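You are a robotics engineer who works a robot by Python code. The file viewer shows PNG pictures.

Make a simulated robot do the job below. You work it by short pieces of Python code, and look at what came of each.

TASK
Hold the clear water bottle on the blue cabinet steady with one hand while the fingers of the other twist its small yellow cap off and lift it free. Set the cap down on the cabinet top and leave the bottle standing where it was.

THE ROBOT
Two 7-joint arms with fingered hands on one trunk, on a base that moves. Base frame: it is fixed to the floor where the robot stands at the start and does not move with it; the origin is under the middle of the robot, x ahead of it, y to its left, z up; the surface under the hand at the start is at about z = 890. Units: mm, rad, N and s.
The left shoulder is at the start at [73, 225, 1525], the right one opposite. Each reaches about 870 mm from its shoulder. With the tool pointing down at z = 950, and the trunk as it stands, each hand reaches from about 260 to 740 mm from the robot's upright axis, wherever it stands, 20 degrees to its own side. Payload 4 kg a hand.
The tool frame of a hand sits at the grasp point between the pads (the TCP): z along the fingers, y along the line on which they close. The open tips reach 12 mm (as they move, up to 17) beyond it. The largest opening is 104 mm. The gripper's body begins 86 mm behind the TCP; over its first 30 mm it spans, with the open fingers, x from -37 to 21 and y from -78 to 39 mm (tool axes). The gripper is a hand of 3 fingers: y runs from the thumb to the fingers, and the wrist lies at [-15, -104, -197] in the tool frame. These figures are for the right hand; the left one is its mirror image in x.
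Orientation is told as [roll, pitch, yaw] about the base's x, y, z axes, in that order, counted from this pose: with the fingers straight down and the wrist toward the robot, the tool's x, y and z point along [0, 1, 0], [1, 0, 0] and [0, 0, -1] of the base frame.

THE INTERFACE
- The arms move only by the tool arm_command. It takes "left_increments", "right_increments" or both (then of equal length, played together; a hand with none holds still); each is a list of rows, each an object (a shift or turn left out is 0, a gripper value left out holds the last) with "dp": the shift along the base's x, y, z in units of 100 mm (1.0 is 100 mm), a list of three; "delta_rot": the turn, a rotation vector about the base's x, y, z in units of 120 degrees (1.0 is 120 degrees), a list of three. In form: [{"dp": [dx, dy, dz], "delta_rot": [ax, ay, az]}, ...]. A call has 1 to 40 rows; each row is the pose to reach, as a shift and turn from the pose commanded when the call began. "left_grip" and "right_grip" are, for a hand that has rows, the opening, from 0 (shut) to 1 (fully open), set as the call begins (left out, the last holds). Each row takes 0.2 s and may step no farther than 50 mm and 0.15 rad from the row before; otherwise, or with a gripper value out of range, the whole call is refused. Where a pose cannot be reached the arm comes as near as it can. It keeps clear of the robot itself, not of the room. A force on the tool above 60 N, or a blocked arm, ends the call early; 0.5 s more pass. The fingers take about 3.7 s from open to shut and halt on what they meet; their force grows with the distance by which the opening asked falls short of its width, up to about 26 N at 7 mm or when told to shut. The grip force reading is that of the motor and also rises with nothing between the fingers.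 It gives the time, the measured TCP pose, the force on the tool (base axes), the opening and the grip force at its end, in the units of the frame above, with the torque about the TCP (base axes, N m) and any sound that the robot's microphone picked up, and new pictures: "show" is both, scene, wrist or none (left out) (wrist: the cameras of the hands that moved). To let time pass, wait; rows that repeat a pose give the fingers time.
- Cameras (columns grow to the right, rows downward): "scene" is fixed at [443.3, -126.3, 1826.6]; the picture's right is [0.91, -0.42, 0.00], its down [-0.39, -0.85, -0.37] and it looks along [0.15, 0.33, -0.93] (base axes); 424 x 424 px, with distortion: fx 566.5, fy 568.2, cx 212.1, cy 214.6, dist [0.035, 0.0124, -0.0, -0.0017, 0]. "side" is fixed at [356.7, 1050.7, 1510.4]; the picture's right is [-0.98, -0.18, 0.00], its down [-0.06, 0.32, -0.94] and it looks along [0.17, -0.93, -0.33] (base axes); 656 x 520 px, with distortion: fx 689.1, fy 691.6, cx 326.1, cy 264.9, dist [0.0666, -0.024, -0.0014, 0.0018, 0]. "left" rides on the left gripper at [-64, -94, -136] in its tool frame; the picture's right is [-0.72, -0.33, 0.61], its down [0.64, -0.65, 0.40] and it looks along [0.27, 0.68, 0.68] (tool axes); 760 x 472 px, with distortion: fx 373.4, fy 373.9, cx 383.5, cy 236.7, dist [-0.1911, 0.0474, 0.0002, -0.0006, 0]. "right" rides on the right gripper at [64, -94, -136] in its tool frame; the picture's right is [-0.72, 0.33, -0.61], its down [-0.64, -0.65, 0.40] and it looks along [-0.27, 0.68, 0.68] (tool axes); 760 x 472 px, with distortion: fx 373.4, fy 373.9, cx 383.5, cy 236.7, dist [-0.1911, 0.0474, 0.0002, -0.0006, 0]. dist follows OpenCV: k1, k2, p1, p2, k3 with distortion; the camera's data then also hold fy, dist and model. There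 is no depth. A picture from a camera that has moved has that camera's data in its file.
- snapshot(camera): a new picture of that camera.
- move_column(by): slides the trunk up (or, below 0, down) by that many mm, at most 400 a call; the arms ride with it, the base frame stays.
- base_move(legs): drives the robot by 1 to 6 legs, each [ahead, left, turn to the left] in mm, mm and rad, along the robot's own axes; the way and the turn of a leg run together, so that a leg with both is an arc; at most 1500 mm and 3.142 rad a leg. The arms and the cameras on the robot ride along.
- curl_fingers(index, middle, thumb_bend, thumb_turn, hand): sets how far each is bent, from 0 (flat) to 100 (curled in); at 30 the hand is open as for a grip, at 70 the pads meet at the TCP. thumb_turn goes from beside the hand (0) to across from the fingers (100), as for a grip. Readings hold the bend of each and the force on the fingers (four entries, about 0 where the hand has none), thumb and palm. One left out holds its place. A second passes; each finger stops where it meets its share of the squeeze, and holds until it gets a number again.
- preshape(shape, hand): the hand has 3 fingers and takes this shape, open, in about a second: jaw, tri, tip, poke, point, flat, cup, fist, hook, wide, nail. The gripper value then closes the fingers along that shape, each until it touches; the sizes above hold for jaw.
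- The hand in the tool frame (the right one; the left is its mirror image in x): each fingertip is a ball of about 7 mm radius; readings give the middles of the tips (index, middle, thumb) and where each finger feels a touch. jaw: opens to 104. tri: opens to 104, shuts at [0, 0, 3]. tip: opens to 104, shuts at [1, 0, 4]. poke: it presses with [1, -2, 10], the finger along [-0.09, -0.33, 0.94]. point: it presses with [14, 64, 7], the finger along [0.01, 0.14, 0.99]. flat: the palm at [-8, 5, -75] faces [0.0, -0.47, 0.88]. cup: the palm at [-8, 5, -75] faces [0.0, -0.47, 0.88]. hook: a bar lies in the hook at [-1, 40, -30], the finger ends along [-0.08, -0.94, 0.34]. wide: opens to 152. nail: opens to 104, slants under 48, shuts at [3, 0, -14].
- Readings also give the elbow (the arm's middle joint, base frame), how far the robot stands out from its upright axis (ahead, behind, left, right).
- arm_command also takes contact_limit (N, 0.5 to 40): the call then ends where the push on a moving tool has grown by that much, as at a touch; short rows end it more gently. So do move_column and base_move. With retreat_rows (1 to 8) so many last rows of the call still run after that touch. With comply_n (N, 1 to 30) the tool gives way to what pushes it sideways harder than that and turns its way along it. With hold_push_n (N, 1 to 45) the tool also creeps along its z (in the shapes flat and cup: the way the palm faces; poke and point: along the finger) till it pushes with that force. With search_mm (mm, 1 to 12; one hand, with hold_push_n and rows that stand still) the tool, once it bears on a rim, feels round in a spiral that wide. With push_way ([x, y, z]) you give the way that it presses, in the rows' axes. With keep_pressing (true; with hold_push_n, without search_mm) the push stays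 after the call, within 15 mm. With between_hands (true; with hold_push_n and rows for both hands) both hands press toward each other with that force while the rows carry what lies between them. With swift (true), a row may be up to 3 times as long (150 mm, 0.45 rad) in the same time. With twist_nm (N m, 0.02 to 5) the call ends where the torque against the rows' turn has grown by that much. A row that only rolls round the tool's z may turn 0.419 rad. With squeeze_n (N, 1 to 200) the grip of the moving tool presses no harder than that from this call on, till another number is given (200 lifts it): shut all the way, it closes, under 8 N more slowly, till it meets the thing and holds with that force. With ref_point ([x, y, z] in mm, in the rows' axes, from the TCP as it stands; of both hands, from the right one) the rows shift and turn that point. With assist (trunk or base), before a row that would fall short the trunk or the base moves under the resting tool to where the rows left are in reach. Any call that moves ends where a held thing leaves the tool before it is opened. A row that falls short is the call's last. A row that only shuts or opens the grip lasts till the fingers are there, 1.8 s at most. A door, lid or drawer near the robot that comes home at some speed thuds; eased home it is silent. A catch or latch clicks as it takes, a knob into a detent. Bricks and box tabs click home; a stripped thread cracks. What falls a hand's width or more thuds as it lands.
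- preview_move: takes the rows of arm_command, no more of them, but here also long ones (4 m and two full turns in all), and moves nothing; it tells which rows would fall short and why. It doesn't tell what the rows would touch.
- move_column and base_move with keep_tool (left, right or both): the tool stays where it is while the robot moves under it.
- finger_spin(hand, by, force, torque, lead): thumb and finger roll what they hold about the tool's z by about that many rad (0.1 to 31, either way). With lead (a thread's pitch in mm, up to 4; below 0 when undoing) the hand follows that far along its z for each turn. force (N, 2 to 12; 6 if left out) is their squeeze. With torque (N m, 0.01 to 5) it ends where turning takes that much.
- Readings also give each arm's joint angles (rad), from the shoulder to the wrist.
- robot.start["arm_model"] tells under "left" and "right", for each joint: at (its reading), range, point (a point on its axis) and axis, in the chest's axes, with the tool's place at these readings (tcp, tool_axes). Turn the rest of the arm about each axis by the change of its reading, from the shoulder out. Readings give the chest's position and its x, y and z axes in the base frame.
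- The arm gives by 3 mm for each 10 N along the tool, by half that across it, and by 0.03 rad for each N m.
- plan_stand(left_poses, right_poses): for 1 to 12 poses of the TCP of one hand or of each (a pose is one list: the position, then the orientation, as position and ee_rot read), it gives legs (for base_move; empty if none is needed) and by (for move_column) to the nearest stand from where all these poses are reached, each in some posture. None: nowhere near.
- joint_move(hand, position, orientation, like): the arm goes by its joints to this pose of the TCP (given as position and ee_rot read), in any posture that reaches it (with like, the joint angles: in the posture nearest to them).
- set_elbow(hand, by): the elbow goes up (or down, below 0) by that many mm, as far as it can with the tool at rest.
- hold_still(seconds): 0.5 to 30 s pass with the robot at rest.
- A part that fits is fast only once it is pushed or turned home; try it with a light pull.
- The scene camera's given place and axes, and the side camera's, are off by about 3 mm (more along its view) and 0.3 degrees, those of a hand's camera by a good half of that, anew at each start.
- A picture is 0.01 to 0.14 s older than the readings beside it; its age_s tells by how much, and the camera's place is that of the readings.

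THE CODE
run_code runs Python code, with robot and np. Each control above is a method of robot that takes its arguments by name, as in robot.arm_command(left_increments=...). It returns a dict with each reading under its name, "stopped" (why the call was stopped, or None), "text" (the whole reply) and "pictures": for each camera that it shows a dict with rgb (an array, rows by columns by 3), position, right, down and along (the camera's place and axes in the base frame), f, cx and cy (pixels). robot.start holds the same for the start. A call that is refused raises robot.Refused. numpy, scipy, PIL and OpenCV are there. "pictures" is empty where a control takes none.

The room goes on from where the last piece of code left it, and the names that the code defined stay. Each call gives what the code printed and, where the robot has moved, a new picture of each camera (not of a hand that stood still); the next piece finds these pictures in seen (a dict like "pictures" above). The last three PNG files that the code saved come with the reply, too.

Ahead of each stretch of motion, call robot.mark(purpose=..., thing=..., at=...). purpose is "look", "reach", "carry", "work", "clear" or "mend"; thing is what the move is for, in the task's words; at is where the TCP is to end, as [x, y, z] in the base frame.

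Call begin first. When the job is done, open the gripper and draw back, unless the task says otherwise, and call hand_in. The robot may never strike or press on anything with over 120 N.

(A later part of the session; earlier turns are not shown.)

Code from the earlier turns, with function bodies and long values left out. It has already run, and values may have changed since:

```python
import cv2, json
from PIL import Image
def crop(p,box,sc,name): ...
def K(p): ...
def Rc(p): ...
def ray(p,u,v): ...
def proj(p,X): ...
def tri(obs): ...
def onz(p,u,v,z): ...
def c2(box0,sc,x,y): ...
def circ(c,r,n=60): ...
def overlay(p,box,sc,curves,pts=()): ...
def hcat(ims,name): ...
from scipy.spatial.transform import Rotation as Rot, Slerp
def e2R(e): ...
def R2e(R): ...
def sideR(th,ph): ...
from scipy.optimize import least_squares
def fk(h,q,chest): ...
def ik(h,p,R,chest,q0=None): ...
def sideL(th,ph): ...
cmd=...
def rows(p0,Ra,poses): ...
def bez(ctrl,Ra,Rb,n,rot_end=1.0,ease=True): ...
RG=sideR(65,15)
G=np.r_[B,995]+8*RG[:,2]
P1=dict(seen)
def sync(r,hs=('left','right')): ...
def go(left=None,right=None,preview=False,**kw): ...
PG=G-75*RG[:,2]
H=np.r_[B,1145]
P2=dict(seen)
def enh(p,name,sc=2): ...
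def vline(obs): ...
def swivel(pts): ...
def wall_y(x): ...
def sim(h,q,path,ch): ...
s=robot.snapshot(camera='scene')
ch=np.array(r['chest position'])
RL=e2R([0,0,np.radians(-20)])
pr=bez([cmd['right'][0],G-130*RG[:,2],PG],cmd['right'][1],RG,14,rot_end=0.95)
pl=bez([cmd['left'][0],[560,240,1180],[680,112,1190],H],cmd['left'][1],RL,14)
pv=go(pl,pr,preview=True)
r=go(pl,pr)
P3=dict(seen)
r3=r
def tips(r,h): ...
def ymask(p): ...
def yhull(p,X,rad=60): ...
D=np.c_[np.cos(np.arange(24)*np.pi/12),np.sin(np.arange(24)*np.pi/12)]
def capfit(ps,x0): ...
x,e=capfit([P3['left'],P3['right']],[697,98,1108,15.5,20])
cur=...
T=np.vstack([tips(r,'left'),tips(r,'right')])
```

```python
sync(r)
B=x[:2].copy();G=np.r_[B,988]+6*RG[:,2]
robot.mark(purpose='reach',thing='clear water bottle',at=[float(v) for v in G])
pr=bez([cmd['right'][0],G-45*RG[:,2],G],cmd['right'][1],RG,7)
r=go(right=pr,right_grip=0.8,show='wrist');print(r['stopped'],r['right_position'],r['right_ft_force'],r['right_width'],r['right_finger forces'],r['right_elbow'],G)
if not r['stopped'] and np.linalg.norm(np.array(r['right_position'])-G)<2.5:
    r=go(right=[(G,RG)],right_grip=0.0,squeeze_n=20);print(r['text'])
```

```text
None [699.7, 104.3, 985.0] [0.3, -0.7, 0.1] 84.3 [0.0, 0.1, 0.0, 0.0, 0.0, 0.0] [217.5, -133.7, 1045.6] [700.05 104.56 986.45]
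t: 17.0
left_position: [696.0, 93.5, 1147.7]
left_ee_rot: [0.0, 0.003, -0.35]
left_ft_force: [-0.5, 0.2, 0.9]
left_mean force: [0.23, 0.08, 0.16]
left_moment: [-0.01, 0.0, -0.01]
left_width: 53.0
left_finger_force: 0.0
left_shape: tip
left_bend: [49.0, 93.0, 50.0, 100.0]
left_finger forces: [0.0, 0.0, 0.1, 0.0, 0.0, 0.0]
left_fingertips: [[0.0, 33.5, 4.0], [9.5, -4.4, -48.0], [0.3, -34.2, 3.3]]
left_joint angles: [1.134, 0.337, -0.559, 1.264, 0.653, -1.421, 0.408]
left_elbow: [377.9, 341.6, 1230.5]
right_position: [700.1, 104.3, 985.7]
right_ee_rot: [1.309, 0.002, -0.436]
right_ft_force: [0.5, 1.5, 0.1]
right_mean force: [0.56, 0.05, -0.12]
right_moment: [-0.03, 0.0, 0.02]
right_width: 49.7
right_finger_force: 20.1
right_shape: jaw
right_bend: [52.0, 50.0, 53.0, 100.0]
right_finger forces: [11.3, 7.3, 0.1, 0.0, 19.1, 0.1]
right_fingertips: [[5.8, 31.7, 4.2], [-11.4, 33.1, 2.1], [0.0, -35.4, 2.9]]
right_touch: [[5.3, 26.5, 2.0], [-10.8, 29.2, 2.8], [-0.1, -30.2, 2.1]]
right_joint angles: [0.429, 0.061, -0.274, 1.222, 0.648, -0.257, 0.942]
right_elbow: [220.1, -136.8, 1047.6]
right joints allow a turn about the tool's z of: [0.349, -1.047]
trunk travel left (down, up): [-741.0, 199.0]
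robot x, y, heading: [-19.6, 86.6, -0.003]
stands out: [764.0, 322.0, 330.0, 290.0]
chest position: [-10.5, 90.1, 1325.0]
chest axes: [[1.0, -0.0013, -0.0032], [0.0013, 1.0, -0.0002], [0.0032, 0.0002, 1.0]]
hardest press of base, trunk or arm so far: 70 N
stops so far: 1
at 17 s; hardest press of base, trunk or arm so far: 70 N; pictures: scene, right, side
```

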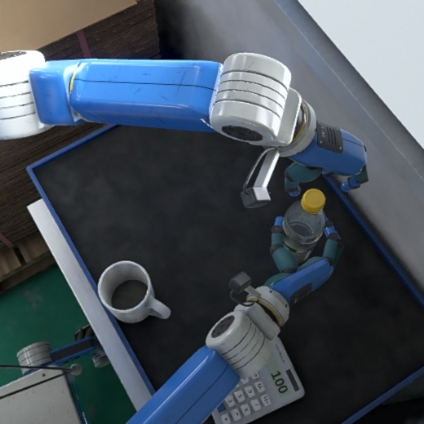

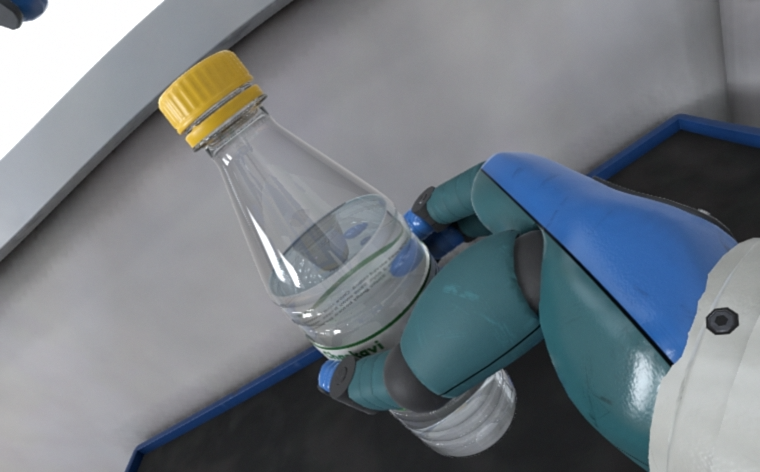

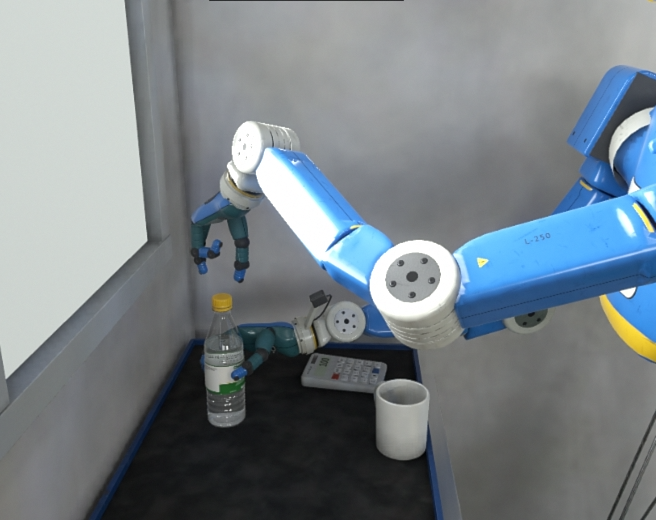

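```python
def snaps(cs=('left','right','side','scene')): return {c:robot.snapshot(camera=c)['pictures'][c] for c in cs}
P4=snaps()
x4,e=capfit([P4['left'],P4['right']],x);print(x4,e)
def bcur(x): return [circ((x[0],x[1],x[2]),x[3]),circ((x[0],x[1],x[2]-13.5),x[3]),circ((x[0],x[1],893),30),circ((x[0],x[1],1000),32.5),circ((x[0],x[1],955),32.5)]
T=np.vstack([tips(r,'left'),tips(r,'right')])
Image.fromarray(overlay(P4['right'],(130,20,560,472),3,bcur(x4),T)).save('a.png')
Image.fromarray(overlay(P4['left'],(340,220,680,450),4,bcur(x4),T)).save('b.png')
hcat([overlay(P3['side'],(180,280,280,440),6,bcur(x)),overlay(P4['side'],(180,280,280,440),6,bcur(x))],'c.png')
print(RG.T@(np.r_[x4[:2],988]-r['right_position']))
```

```text
[ 695.25   96.34 1106.59   15.3    18.05] 0.7201473930585514
[-0.18 -1.03 -9.55]
at 17 s; hardest press of base, trunk or arm so far: 70 N; pictures: a.png, b.png, c.png
```

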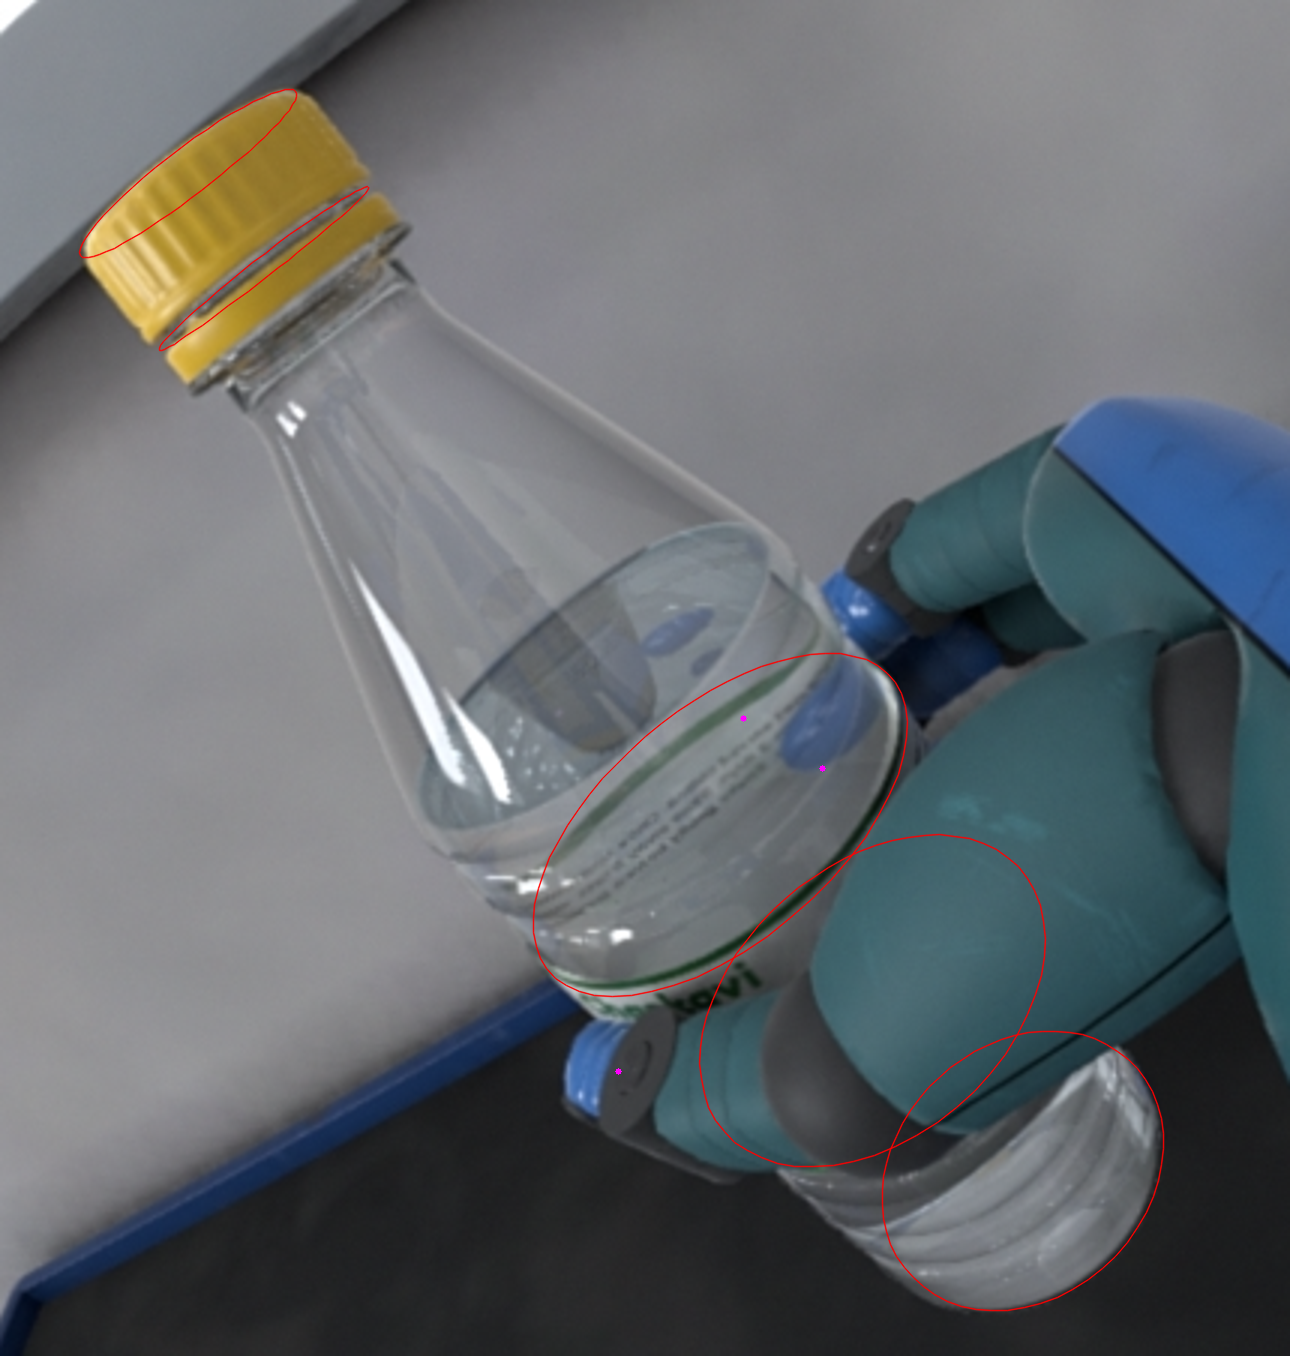

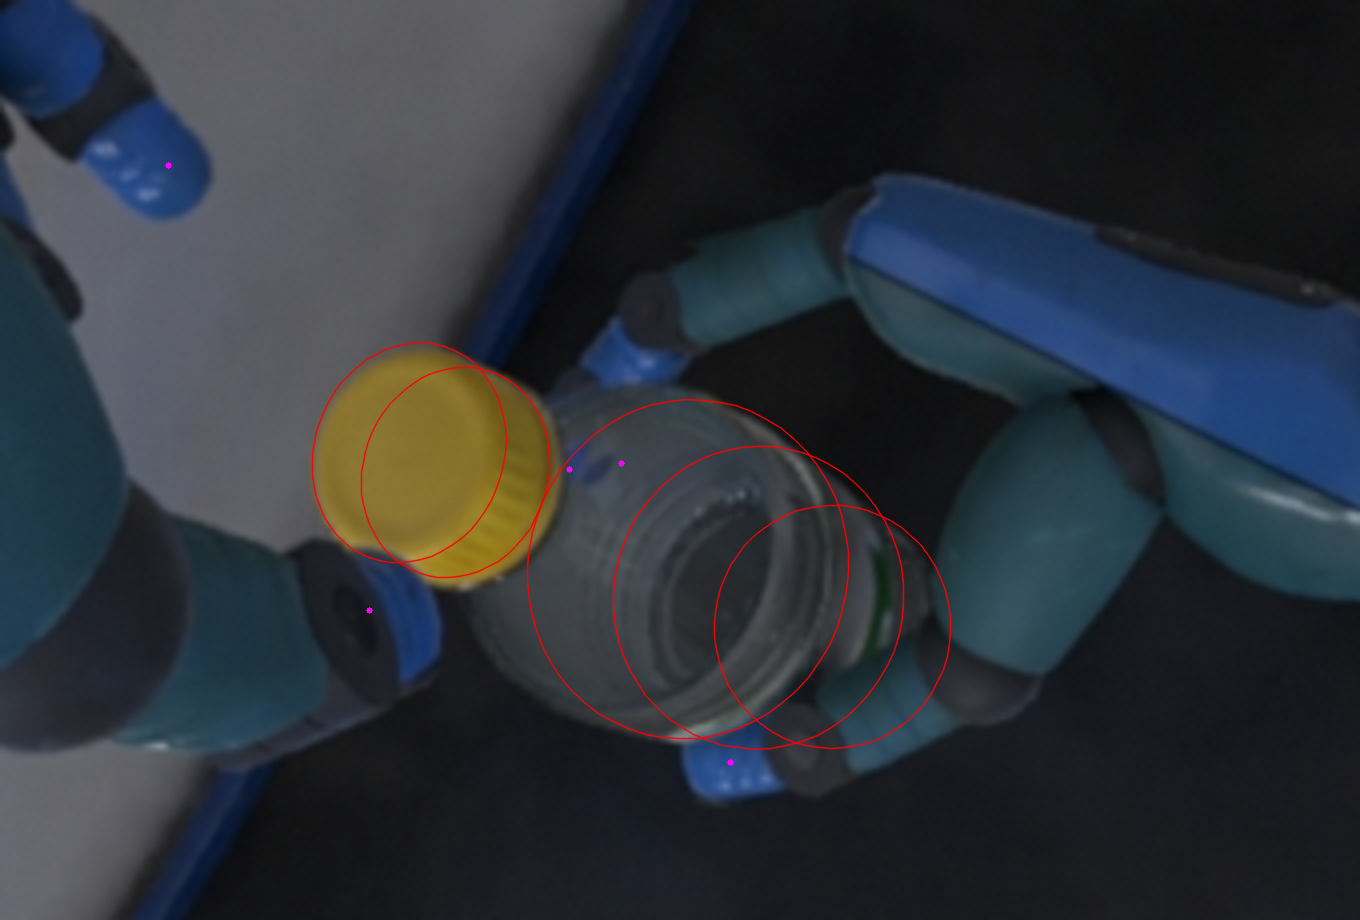

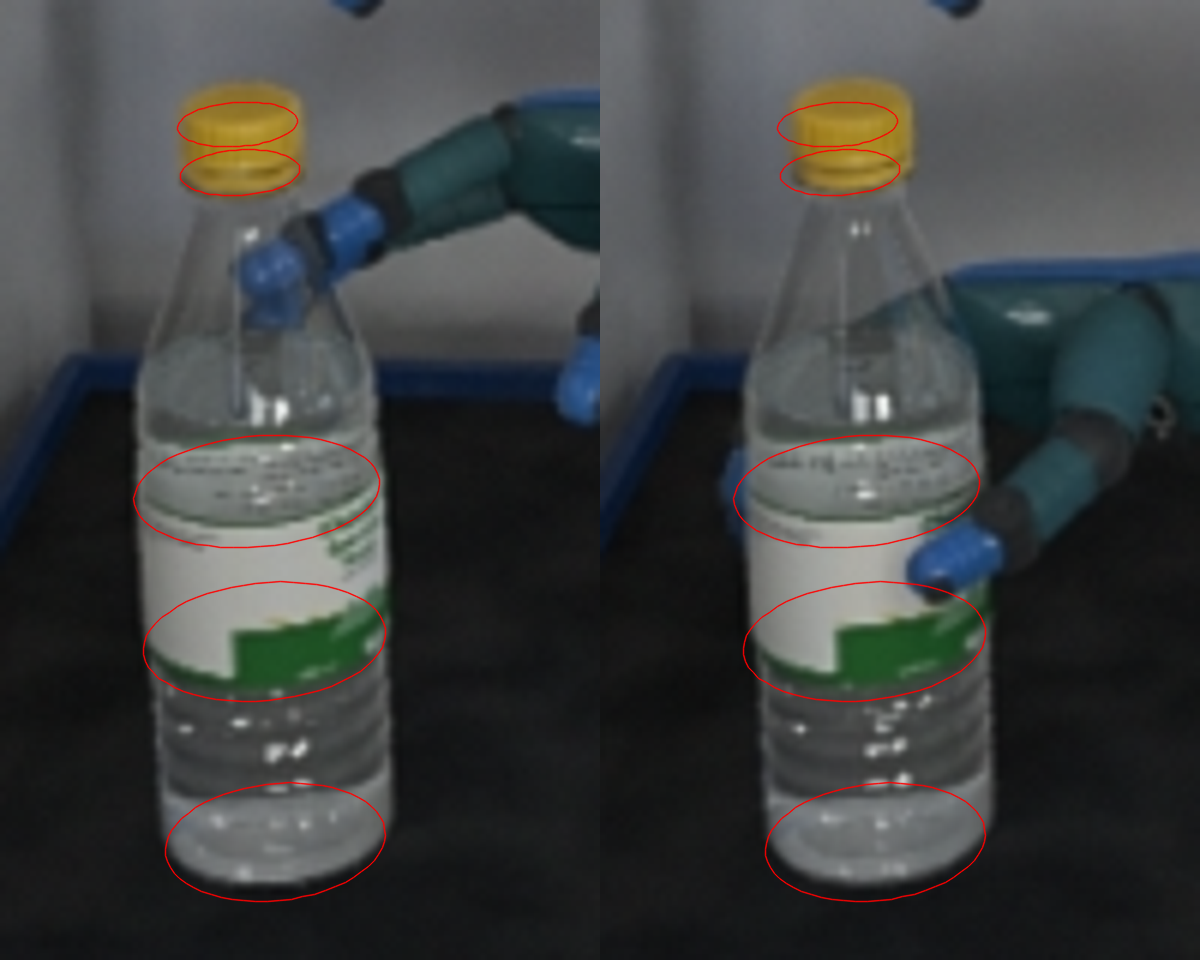

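```python
camoff={h:e2R(r3[h+'_ee_rot']).T@(P3[h]['position']-np.array(r3[h+'_position'])) for h in ('left','right')}
camR={h:Rc(P3[h])@e2R(r3[h+'_ee_rot']) for h in ('left','right')}
def tcp_from(p,h):
    R=Rc(p).T@camR[h];return p['position']-R@camoff[h],R
print(camoff,tcp_from(P4['left'],'left')[0],tcp_from(P4['right'],'right')[0],cmd['left'][0])
cmd['left']=(tcp_from(P4['left'],'left')[0],cmd['left'][1])
C=np.r_[x4[:2],1103.4]
robot.mark(purpose='reach',thing='small yellow cap',at=[float(v) for v in C])
pl=bez([cmd['left'][0],C+[0,0,22],C],cmd['left'][1],RL,5)
r=go(left=pl,left_grip=0.41);print(r['text'])
P5=snaps()
T=np.vstack([tips(r,'left')])
Image.fromarray(overlay(P5['right'],(40,0,360,220),4,bcur(x4),T)).save('a.png')
Image.fromarray(overlay(P5['left'],(300,200,560,420),4,bcur(x4),T)).save('b.png')
```

```text
{'left': array([ -64.37,  -94.98, -136.54]), 'right': array([  63.79,  -93.65, -136.34])} [ 697.15   95.04 1147.29] [699.32 104.56 986.53] [ 696.8   94.2 1148.3]
t: 18.8
left_position: [692.3, 95.1, 1104.0]
left_ee_rot: [-0.001, -0.004, -0.348]
left_ft_force: [-0.2, 0.4, 0.5]
left_moment: [0.01, 0.03, 0.0]
left_width: 40.3
left_finger_force: 0.0
left_shape: tip
left_bend: [53.0, 93.0, 55.0, 100.0]
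left_finger forces: [0.0, 0.1, 0.0, 0.0, 0.1, 0.0]
left_fingertips: [[0.2, 27.9, 3.6], [9.5, -4.4, -48.0], [-0.2, -28.8, 2.6]]
left_joint angles: [1.054, 0.33, -0.585, 1.278, 0.611, -1.349, 0.414]
left_elbow: [367.1, 342.8, 1202.3]
right_position: [700.1, 104.2, 985.7]
right_ee_rot: [1.309, 0.002, -0.436]
right_ft_force: [1.3, 0.5, 1.0]
right_moment: [0.01, -0.01, 0.0]
right_width: 49.7
right_finger_force: 19.6
right_shape: jaw
right_bend: [52.0, 50.0, 53.0, 100.0]
right_finger forces: [11.2, 7.2, 0.0, 0.0, 19.0, 0.0]
right_fingertips: [[5.8, 31.7, 4.2], [-9.9, 33.2, 3.6], [0.0, -35.4, 2.9]]
right_touch: [[5.2, 26.7, 2.4], [-10.5, 29.6, 1.9], [0.9, -30.1, 1.6]]
right_joint angles: [0.429, 0.063, -0.274, 1.22, 0.648, -0.257, 0.942]
right_elbow: [220.1, -136.8, 1047.6]
left joints allow a turn about the tool's z of: [1.222, -1.396]
trunk travel left (down, up): [-741.0, 199.0]
robot x, y, heading: [-19.6, 86.6, -0.003]
stands out: [763.0, 322.0, 335.0, 290.0]
chest position: [-10.7, 90.2, 1325.0]
chest axes: [[1.0, -0.0013, -0.0031], [0.0013, 1.0, -0.0003], [0.0031, 0.0003, 1.0]]
hardest press of base, trunk or arm so far: 70 N
stops so far: 1
at 19 s; hardest press of base, trunk or arm so far: 70 N; pictures: scene, left, side, a.png, b.png
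```

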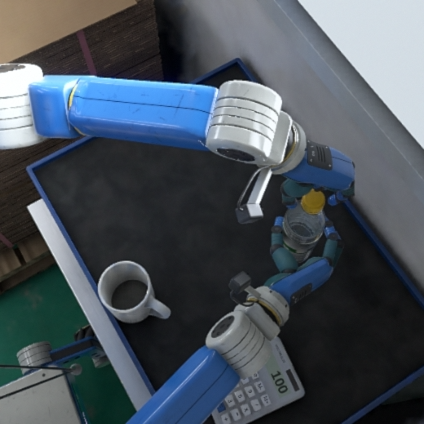

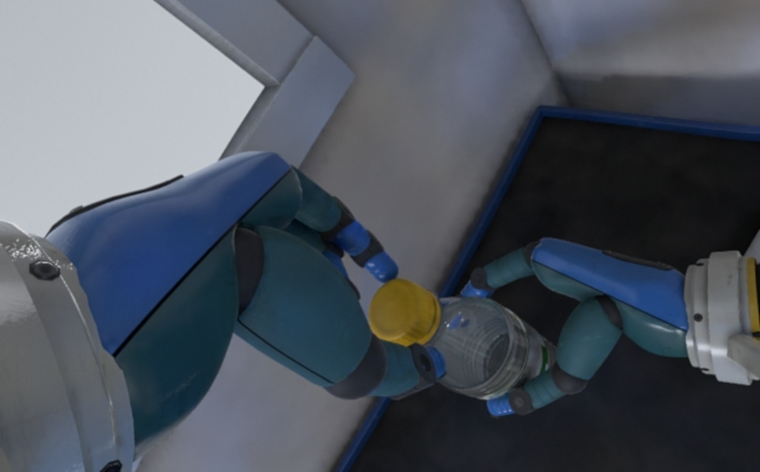

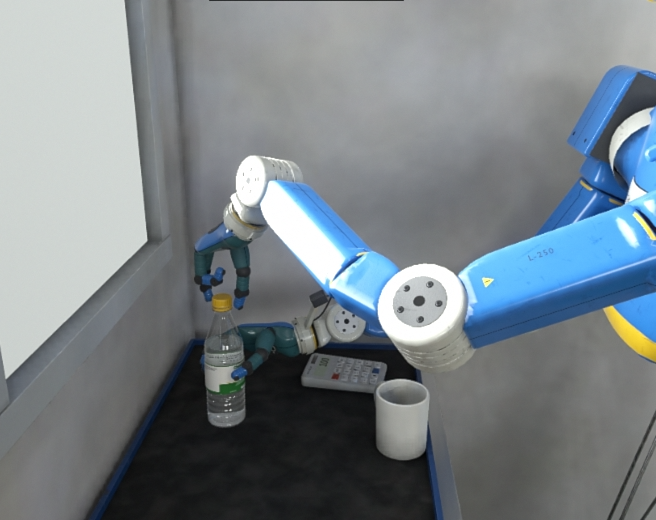

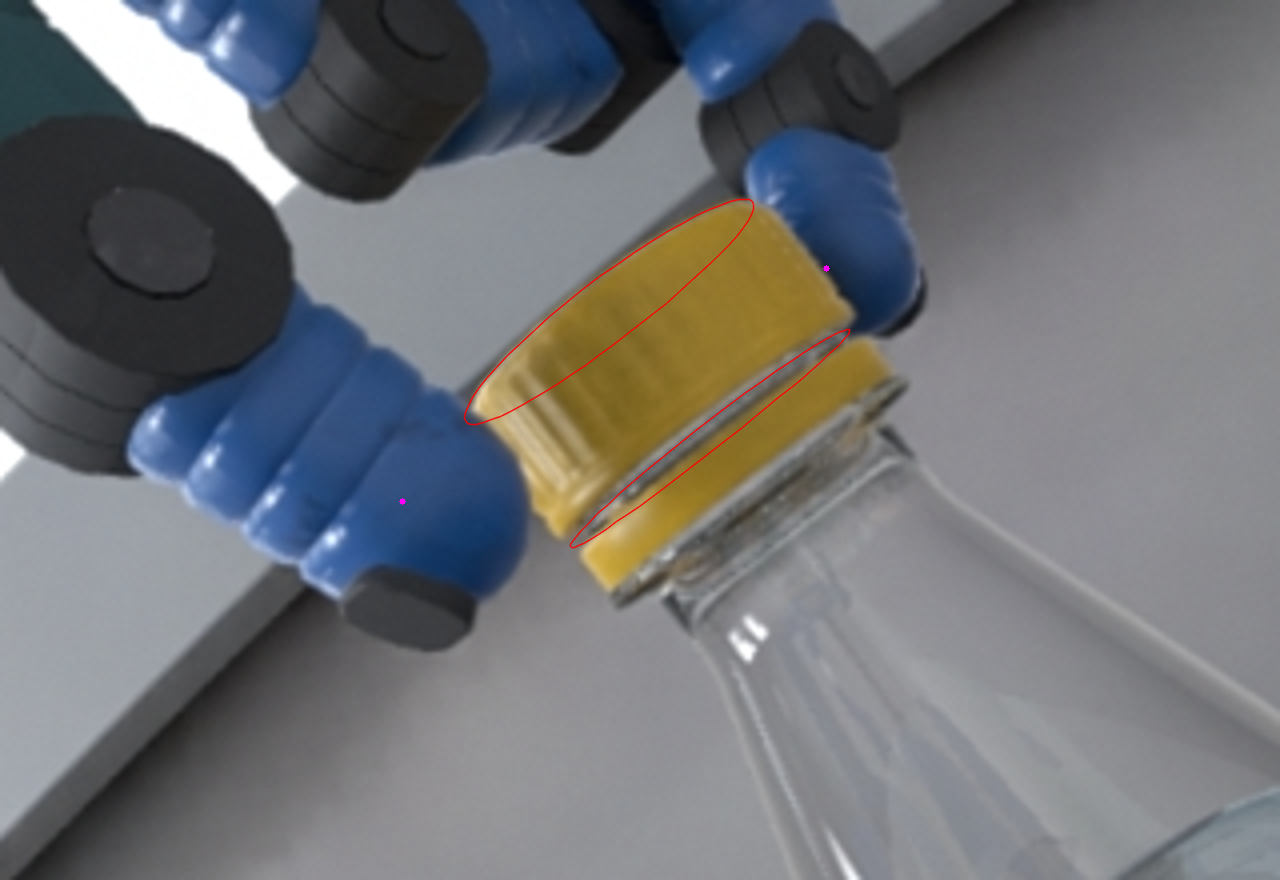

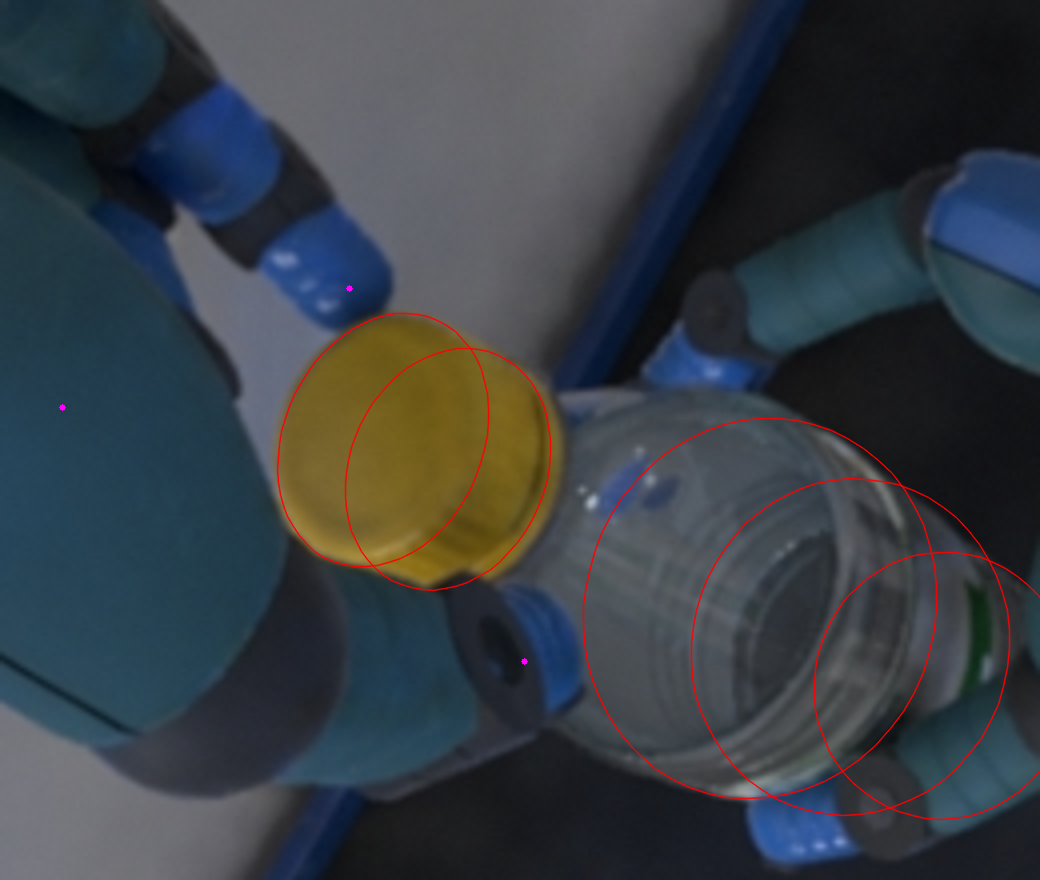

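```python
pL,RLm=tcp_from(P5['left'],'left');x5,e=capfit([P5['left'],P5['right']],x4);print(pL,x5,e)
print('cap in tool',RLm.T@(x5[:3]-pL))
Tl=pL+np.array(r['left_fingertips'])@RLm.T
for i,uv in ((0,c2((40,0),4,850,266)),(2,c2((40,0),4,430,507))):
    X,er=tri([(P5['right'],*uv),(P5['left'],*proj(P5['left'],Tl[i])[0])]);print(Tl[i],X,er,RLm.T@(X-x5[:3]))
```

```text
[ 695.54   96.09 1104.53] [ 696.58   96.38 1106.74   15.1    18.43] 0.5797709651338142
cap in tool [ 0.63  0.89 -2.21]
[ 721.83   86.71 1101.07] [ 723.51   86.03 1099.7 ] [0.9, 0.9] [-0.49 28.81  7.19]
[ 668.43  105.78 1101.79] [ 669.33  106.08 1100.38] [0.1, 0.1] [ -0.24 -28.95   6.22]
at 19 s; hardest press of base, trunk or arm so far: 70 N; pictures: none, as the robot has not moved
```

```python
robot.mark(purpose='work',thing='small yellow cap',at=[float(v) for v in C+[0,0,2]])
r=robot.finger_spin(hand='left',by=-3.2,force=10,lead=-3);print(r['text'])
P6=snaps()
hcat([overlay(P5['right'],(110,20,310,180),4,[]),overlay(P6['right'],(110,20,310,180),4,[])],'a.png')
hcat([overlay(P5['side'],(180,270,280,440),5,[]),overlay(P6['side'],(180,270,280,440),5,[])],'b.png')
```

```text
t: 37.1
left_position: [693.1, 94.5, 1105.6]
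left_ee_rot: [-0.01, -0.001, -0.341]
left_ft_force: [-2.7, -1.5, 0.3]
left_mean force: [-1.86, -0.6, 0.51]
left_moment: [0.01, -0.02, 0.03]
left_width: 0.4
left_finger_force: 25.9
left_shape: tip
left_bend: [72.0, 94.0, 67.0, 100.0]
left_finger forces: [0.0, 0.0, 0.1, 0.0, 0.0, 0.0]
left_fingertips: [[-2.7, -0.5, 3.1], [9.1, -3.7, -47.5], [-0.3, -10.8, 3.2]]
left_joint angles: [1.038, 0.307, -0.536, 1.285, 0.583, -1.374, 0.394]
left_elbow: [359.7, 340.2, 1197.2]
right_position: [700.1, 103.6, 984.7]
right_ee_rot: [1.307, 0.009, -0.436]
right_ft_force: [2.4, 1.6, 0.4]
right_mean force: [2.04, 0.83, 0.14]
right_moment: [-0.02, 0.23, 0.0]
right_width: 47.9
right_finger_force: 19.4
right_shape: jaw
right_bend: [52.0, 51.0, 55.0, 100.0]
right_finger forces: [12.8, 6.1, 0.0, 0.0, 16.8, 0.0]
right_fingertips: [[4.6, 29.5, 3.9], [-11.3, 32.4, 3.0], [0.5, -33.2, 3.4]]
right_touch: [[4.9, 25.7, 3.3], [-11.3, 28.0, 1.1], [0.7, -29.4, 0.7]]
right_joint angles: [0.428, 0.056, -0.267, 1.222, 0.637, -0.267, 0.944]
right_elbow: [216.3, -131.9, 1047.6]
trunk travel left (down, up): [-741.0, 199.0]
robot x, y, heading: [-19.6, 86.6, -0.003]
stands out: [763.0, 322.0, 329.0, 290.0]
chest position: [-11.5, 88.7, 1324.1]
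chest axes: [[1.0, -0.0013, -0.0038], [0.0013, 1.0, 0.0], [0.0038, 0.0, 1.0]]
hardest press of base, trunk or arm so far: 70 N
stops so far: 1
fingers rolled: -0.82
strokes: 2
stopped: the grip shut on nothing
at 37 s; hardest press of base, trunk or arm so far: 70 N; pictures: scene, left, side, a.png, b.png
```

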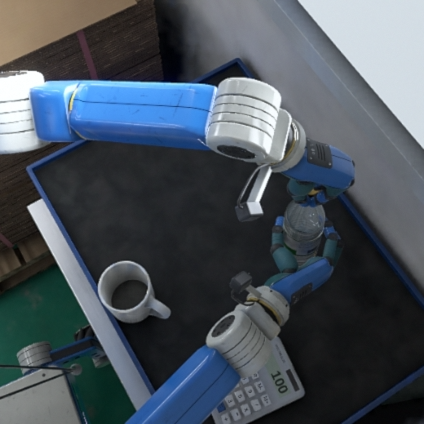

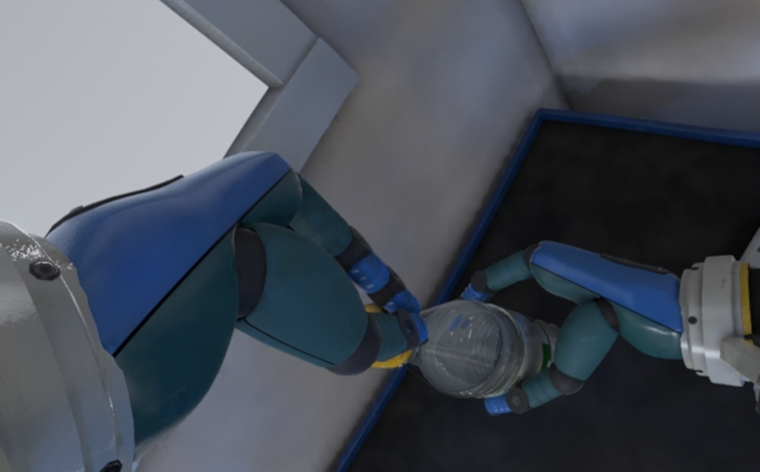

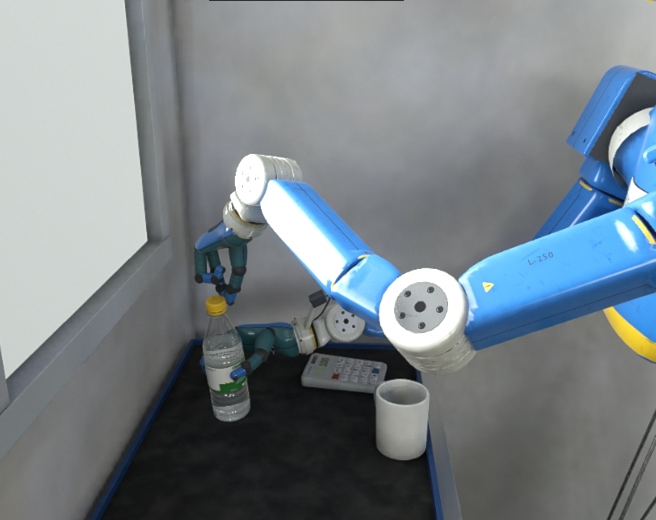

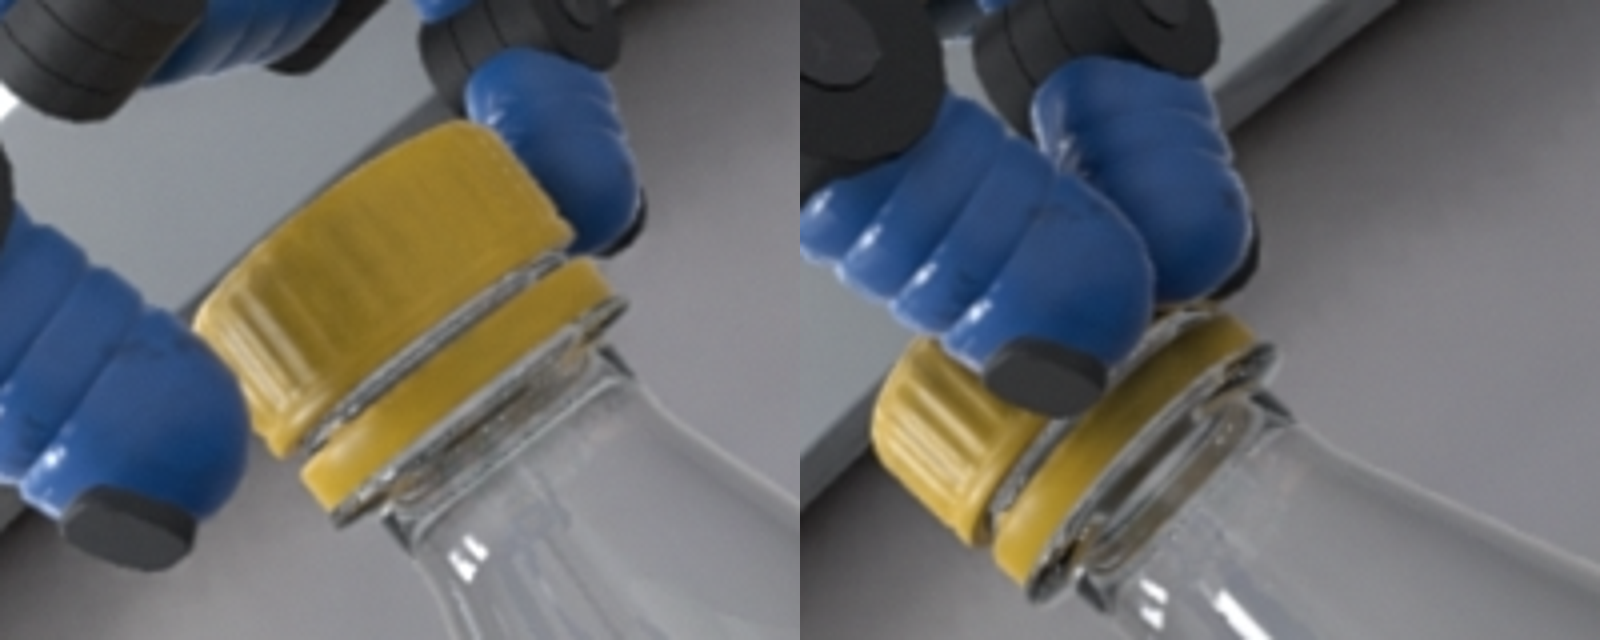

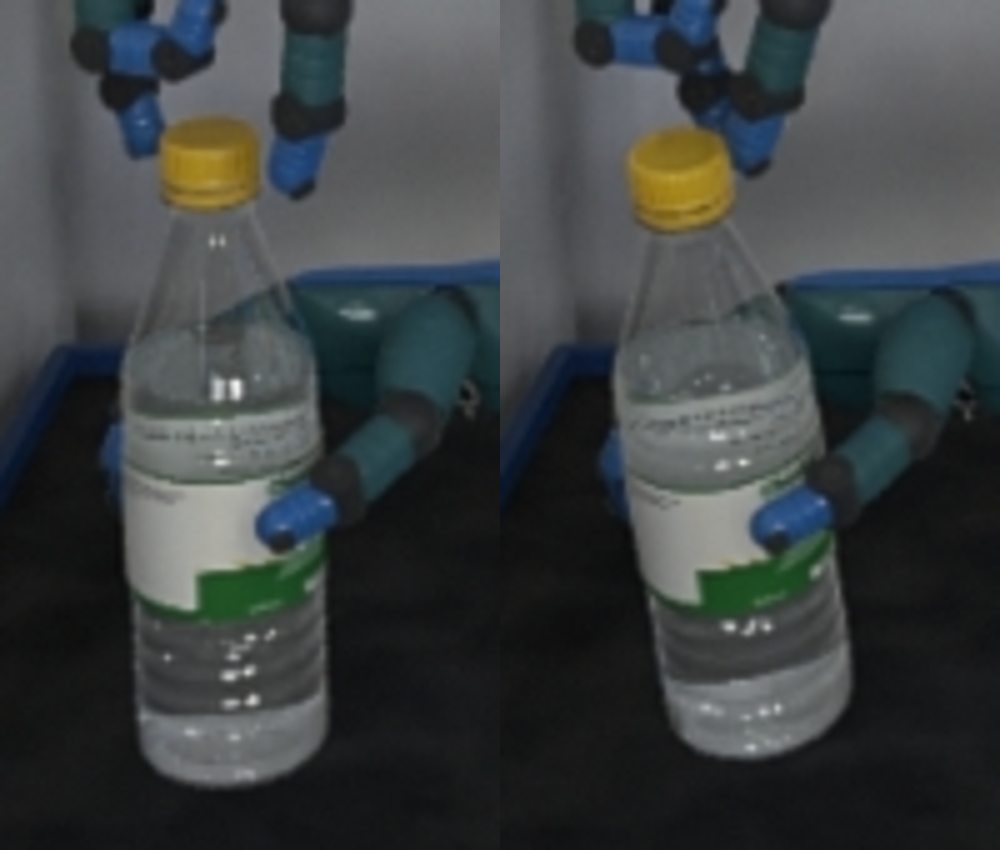

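```python
r6=r
# corrections of the fixed cameras, from the upright bottle
def ycent(p,X,rad=20): return yhull(p,X,rad).mean(0)
def bmodel(base,ax):
    ax=np.array(ax)/np.linalg.norm(ax);Rm=Rot.align_vectors([ax],[[0,0,1]])[0].as_matrix()
    return [circ((0,0,h),rr)@Rm.T+base for h,rr in ((213.5,14.6),(200.5,15.3),(195.3,15.3),(107,32.3),(62,32.3),(7,31.5),(0,26))]
b0=np.r_[x[:2],892.0]
dside=ycent(P3['side'],x[:3])-proj(P3['side'],x[:3]-[0,0,9.1])[0];dscene=ycent(P1['scene'],x[:3])-proj(P1['scene'],x[:3]-[0,0,9.1])[0]
print(dside,dscene)
def fix(Pn):
    for c,d in (('side',dside),('scene',dscene)):
        if c in Pn and not Pn[c].get('fixed'):
            Pn[c]=dict(Pn[c]);Pn[c]['cx']+=d[0];Pn[c]['cy']+=d[1];Pn[c]['fixed']=True
    return Pn
fix(P6)
def show(Pn,base,ax,name='a.png'):
    M=bmodel(base,ax)
    hcat([overlay(Pn['side'],(185,275,275,440),6,M),overlay(Pn['right'],(100,0,560,472),2,M)],name)
    hcat([overlay(Pn['left'],(330,240,600,430),4,M),overlay(Pn['scene'],(255,165,350,280),6,M)],'b.png')
o,d=ray(P6['side'],*ycent(P6['side'],x[:3]));capc=o+d*(1097.5-o[2])/d[2];print(capc)
pR,RRm=tcp_from(P6['right'],'right');piv=pR+RRm@np.array([0,0,1.5])
Rt=Rot.from_rotvec(-RG[:,1]*np.radians(10)).as_matrix();ax=Rt@[0,0,1];base=piv+Rt@(np.r_[695,96,892]-piv);print(ax,base,base+204*ax)
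show(P6,base,ax)
```

```text
[ 0.42 -2.66] [ 3.3  -0.43]
[ 699.58  113.36 1097.5 ]
[0.07 0.16 0.98] [688.26  81.55 895.32] [ 703.23  113.66 1096.22]
at 37 s; hardest press of base, trunk or arm so far: 70 N; pictures: a.png, b.png
```

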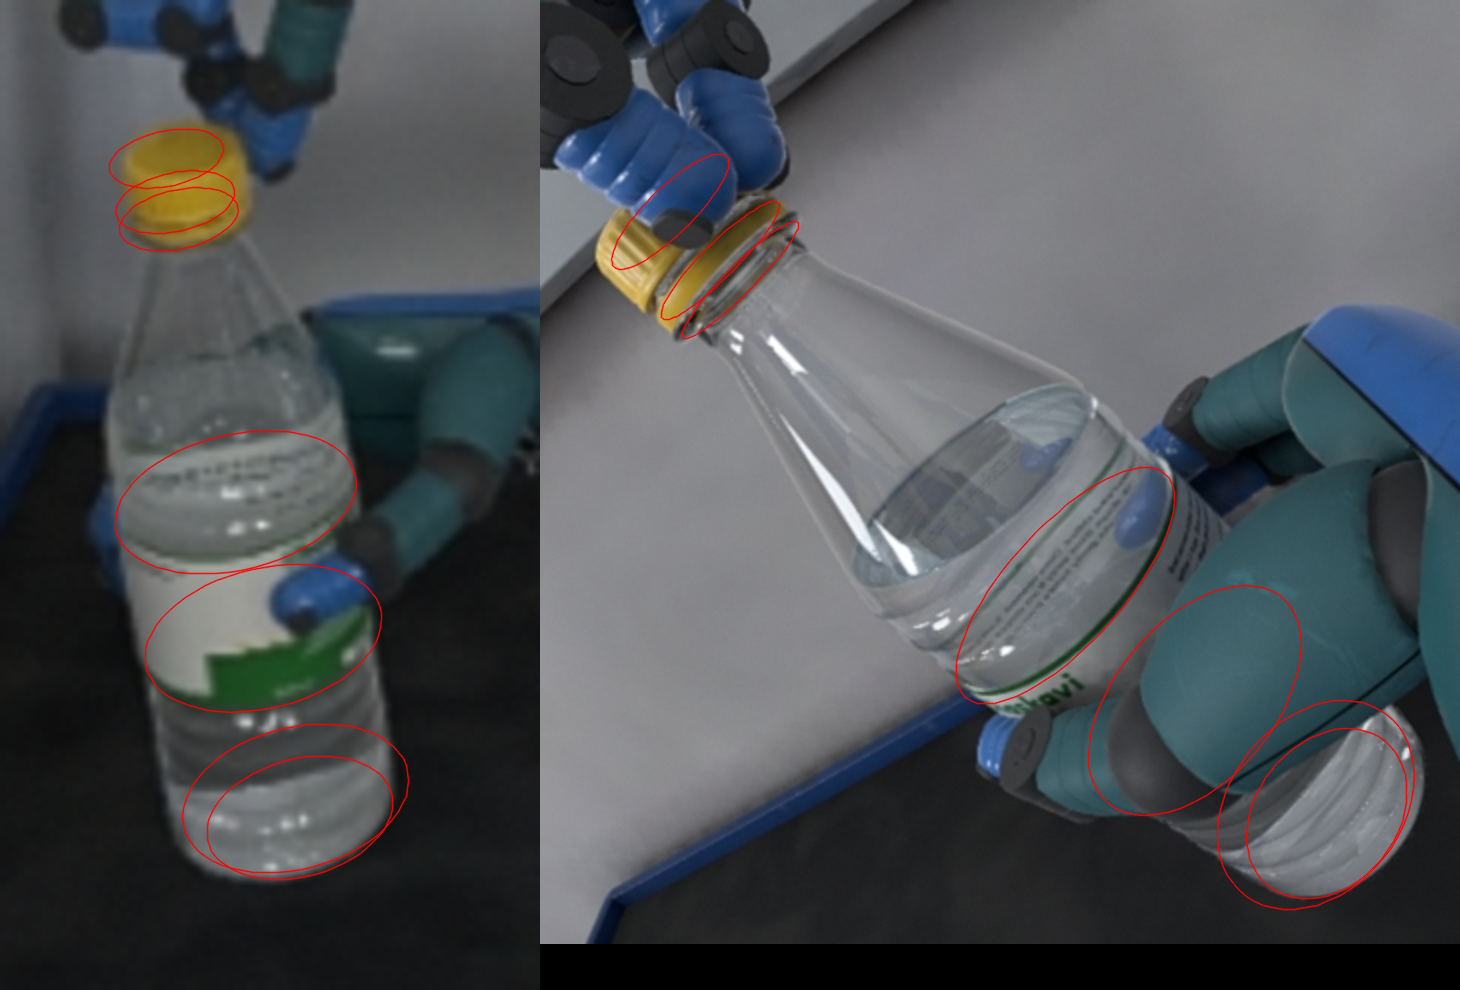

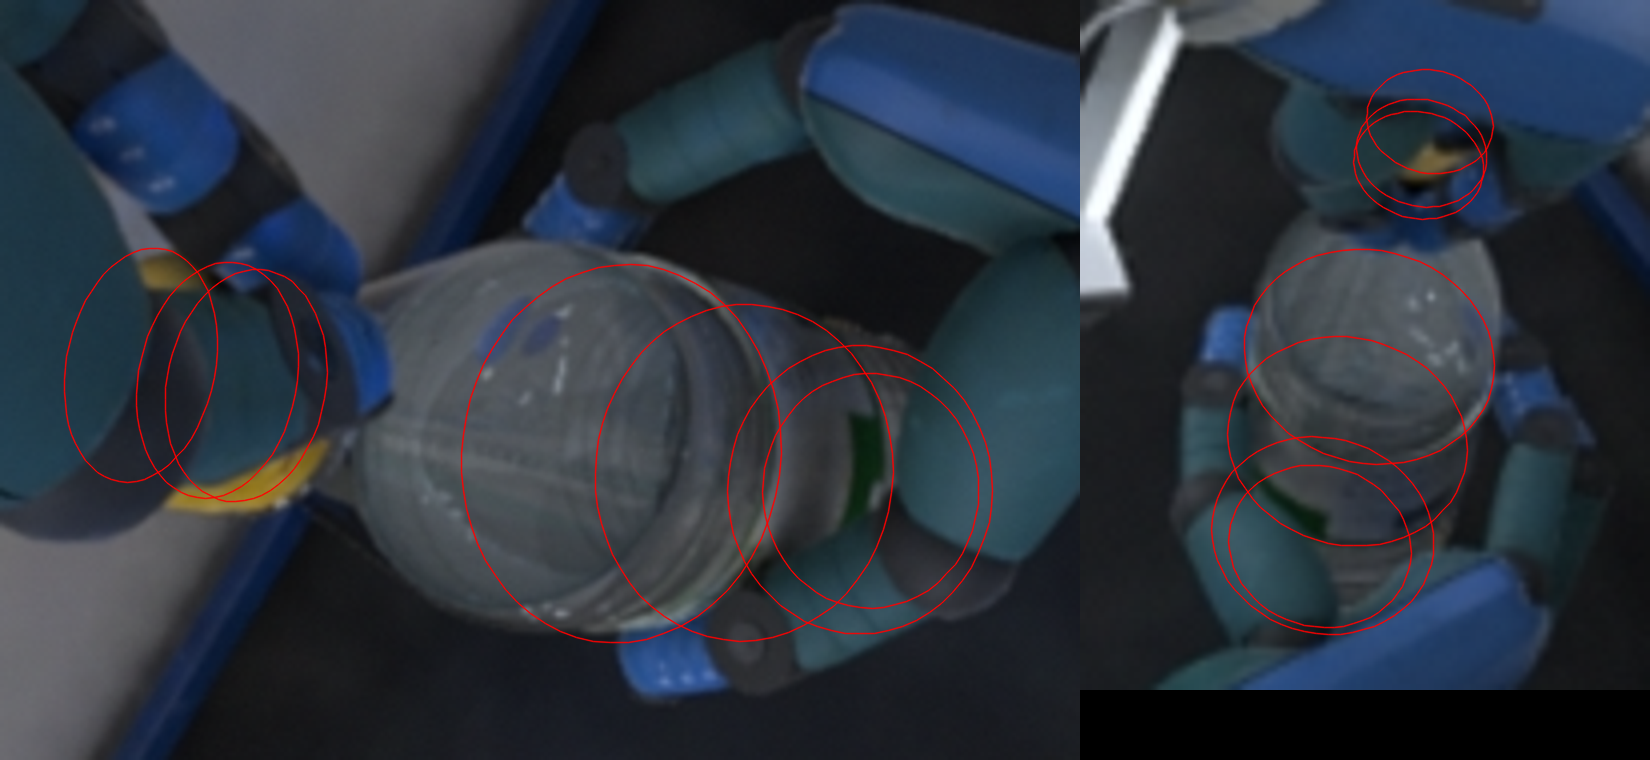

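```python
def rectify(p,pR,RRm,xt=3,sc=4):
    ys=np.arange(-100,90,1/sc);zs=np.arange(30,-140,-1/sc);Y,Z=np.meshgrid(ys,zs)
    X=np.c_[np.full(Y.size,xt),Y.ravel(),Z.ravel()]@RRm.T+pR
    uv=proj(p,X).reshape(*Y.shape,2).astype(np.float32)
    im=cv2.remap(p['rgb'],uv[...,0],uv[...,1],cv2.INTER_CUBIC);im=np.clip(im*1.7,0,255).astype(np.uint8)
    for y in range(-100,90,20): cv2.line(im,((y+100)*sc,0),((y+100)*sc,im.shape[0]),(255,255,0) if y==0 else (120,120,120),1)
    for z in range(20,-140,-20): cv2.line(im,(0,(30-z)*sc),(im.shape[1],(30-z)*sc),(255,255,0) if z==0 else (120,120,120),1)
    cv2.circle(im,(100*sc,(30+33)*sc),int(32.3*sc),(255,0,0),1)
    return im
hcat([rectify(P3['left'],*tcp_from(P3['right'],'right')),rectify(P4['left'],*tcp_from(P4['right'],'right'))],'a.png')
Pf=fix(dict(P2));Pf3=fix(dict(P5))
hcat([rectify(Pf['side'],*tcp_from(P2['left'],'left'),xt=0),rectify(Pf3['side'],*tcp_from(P5['left'],'left'),xt=0)],'b.png')
```

```text
at 37 s; hardest press of base, trunk or arm so far: 70 N; pictures: a.png, b.png
```

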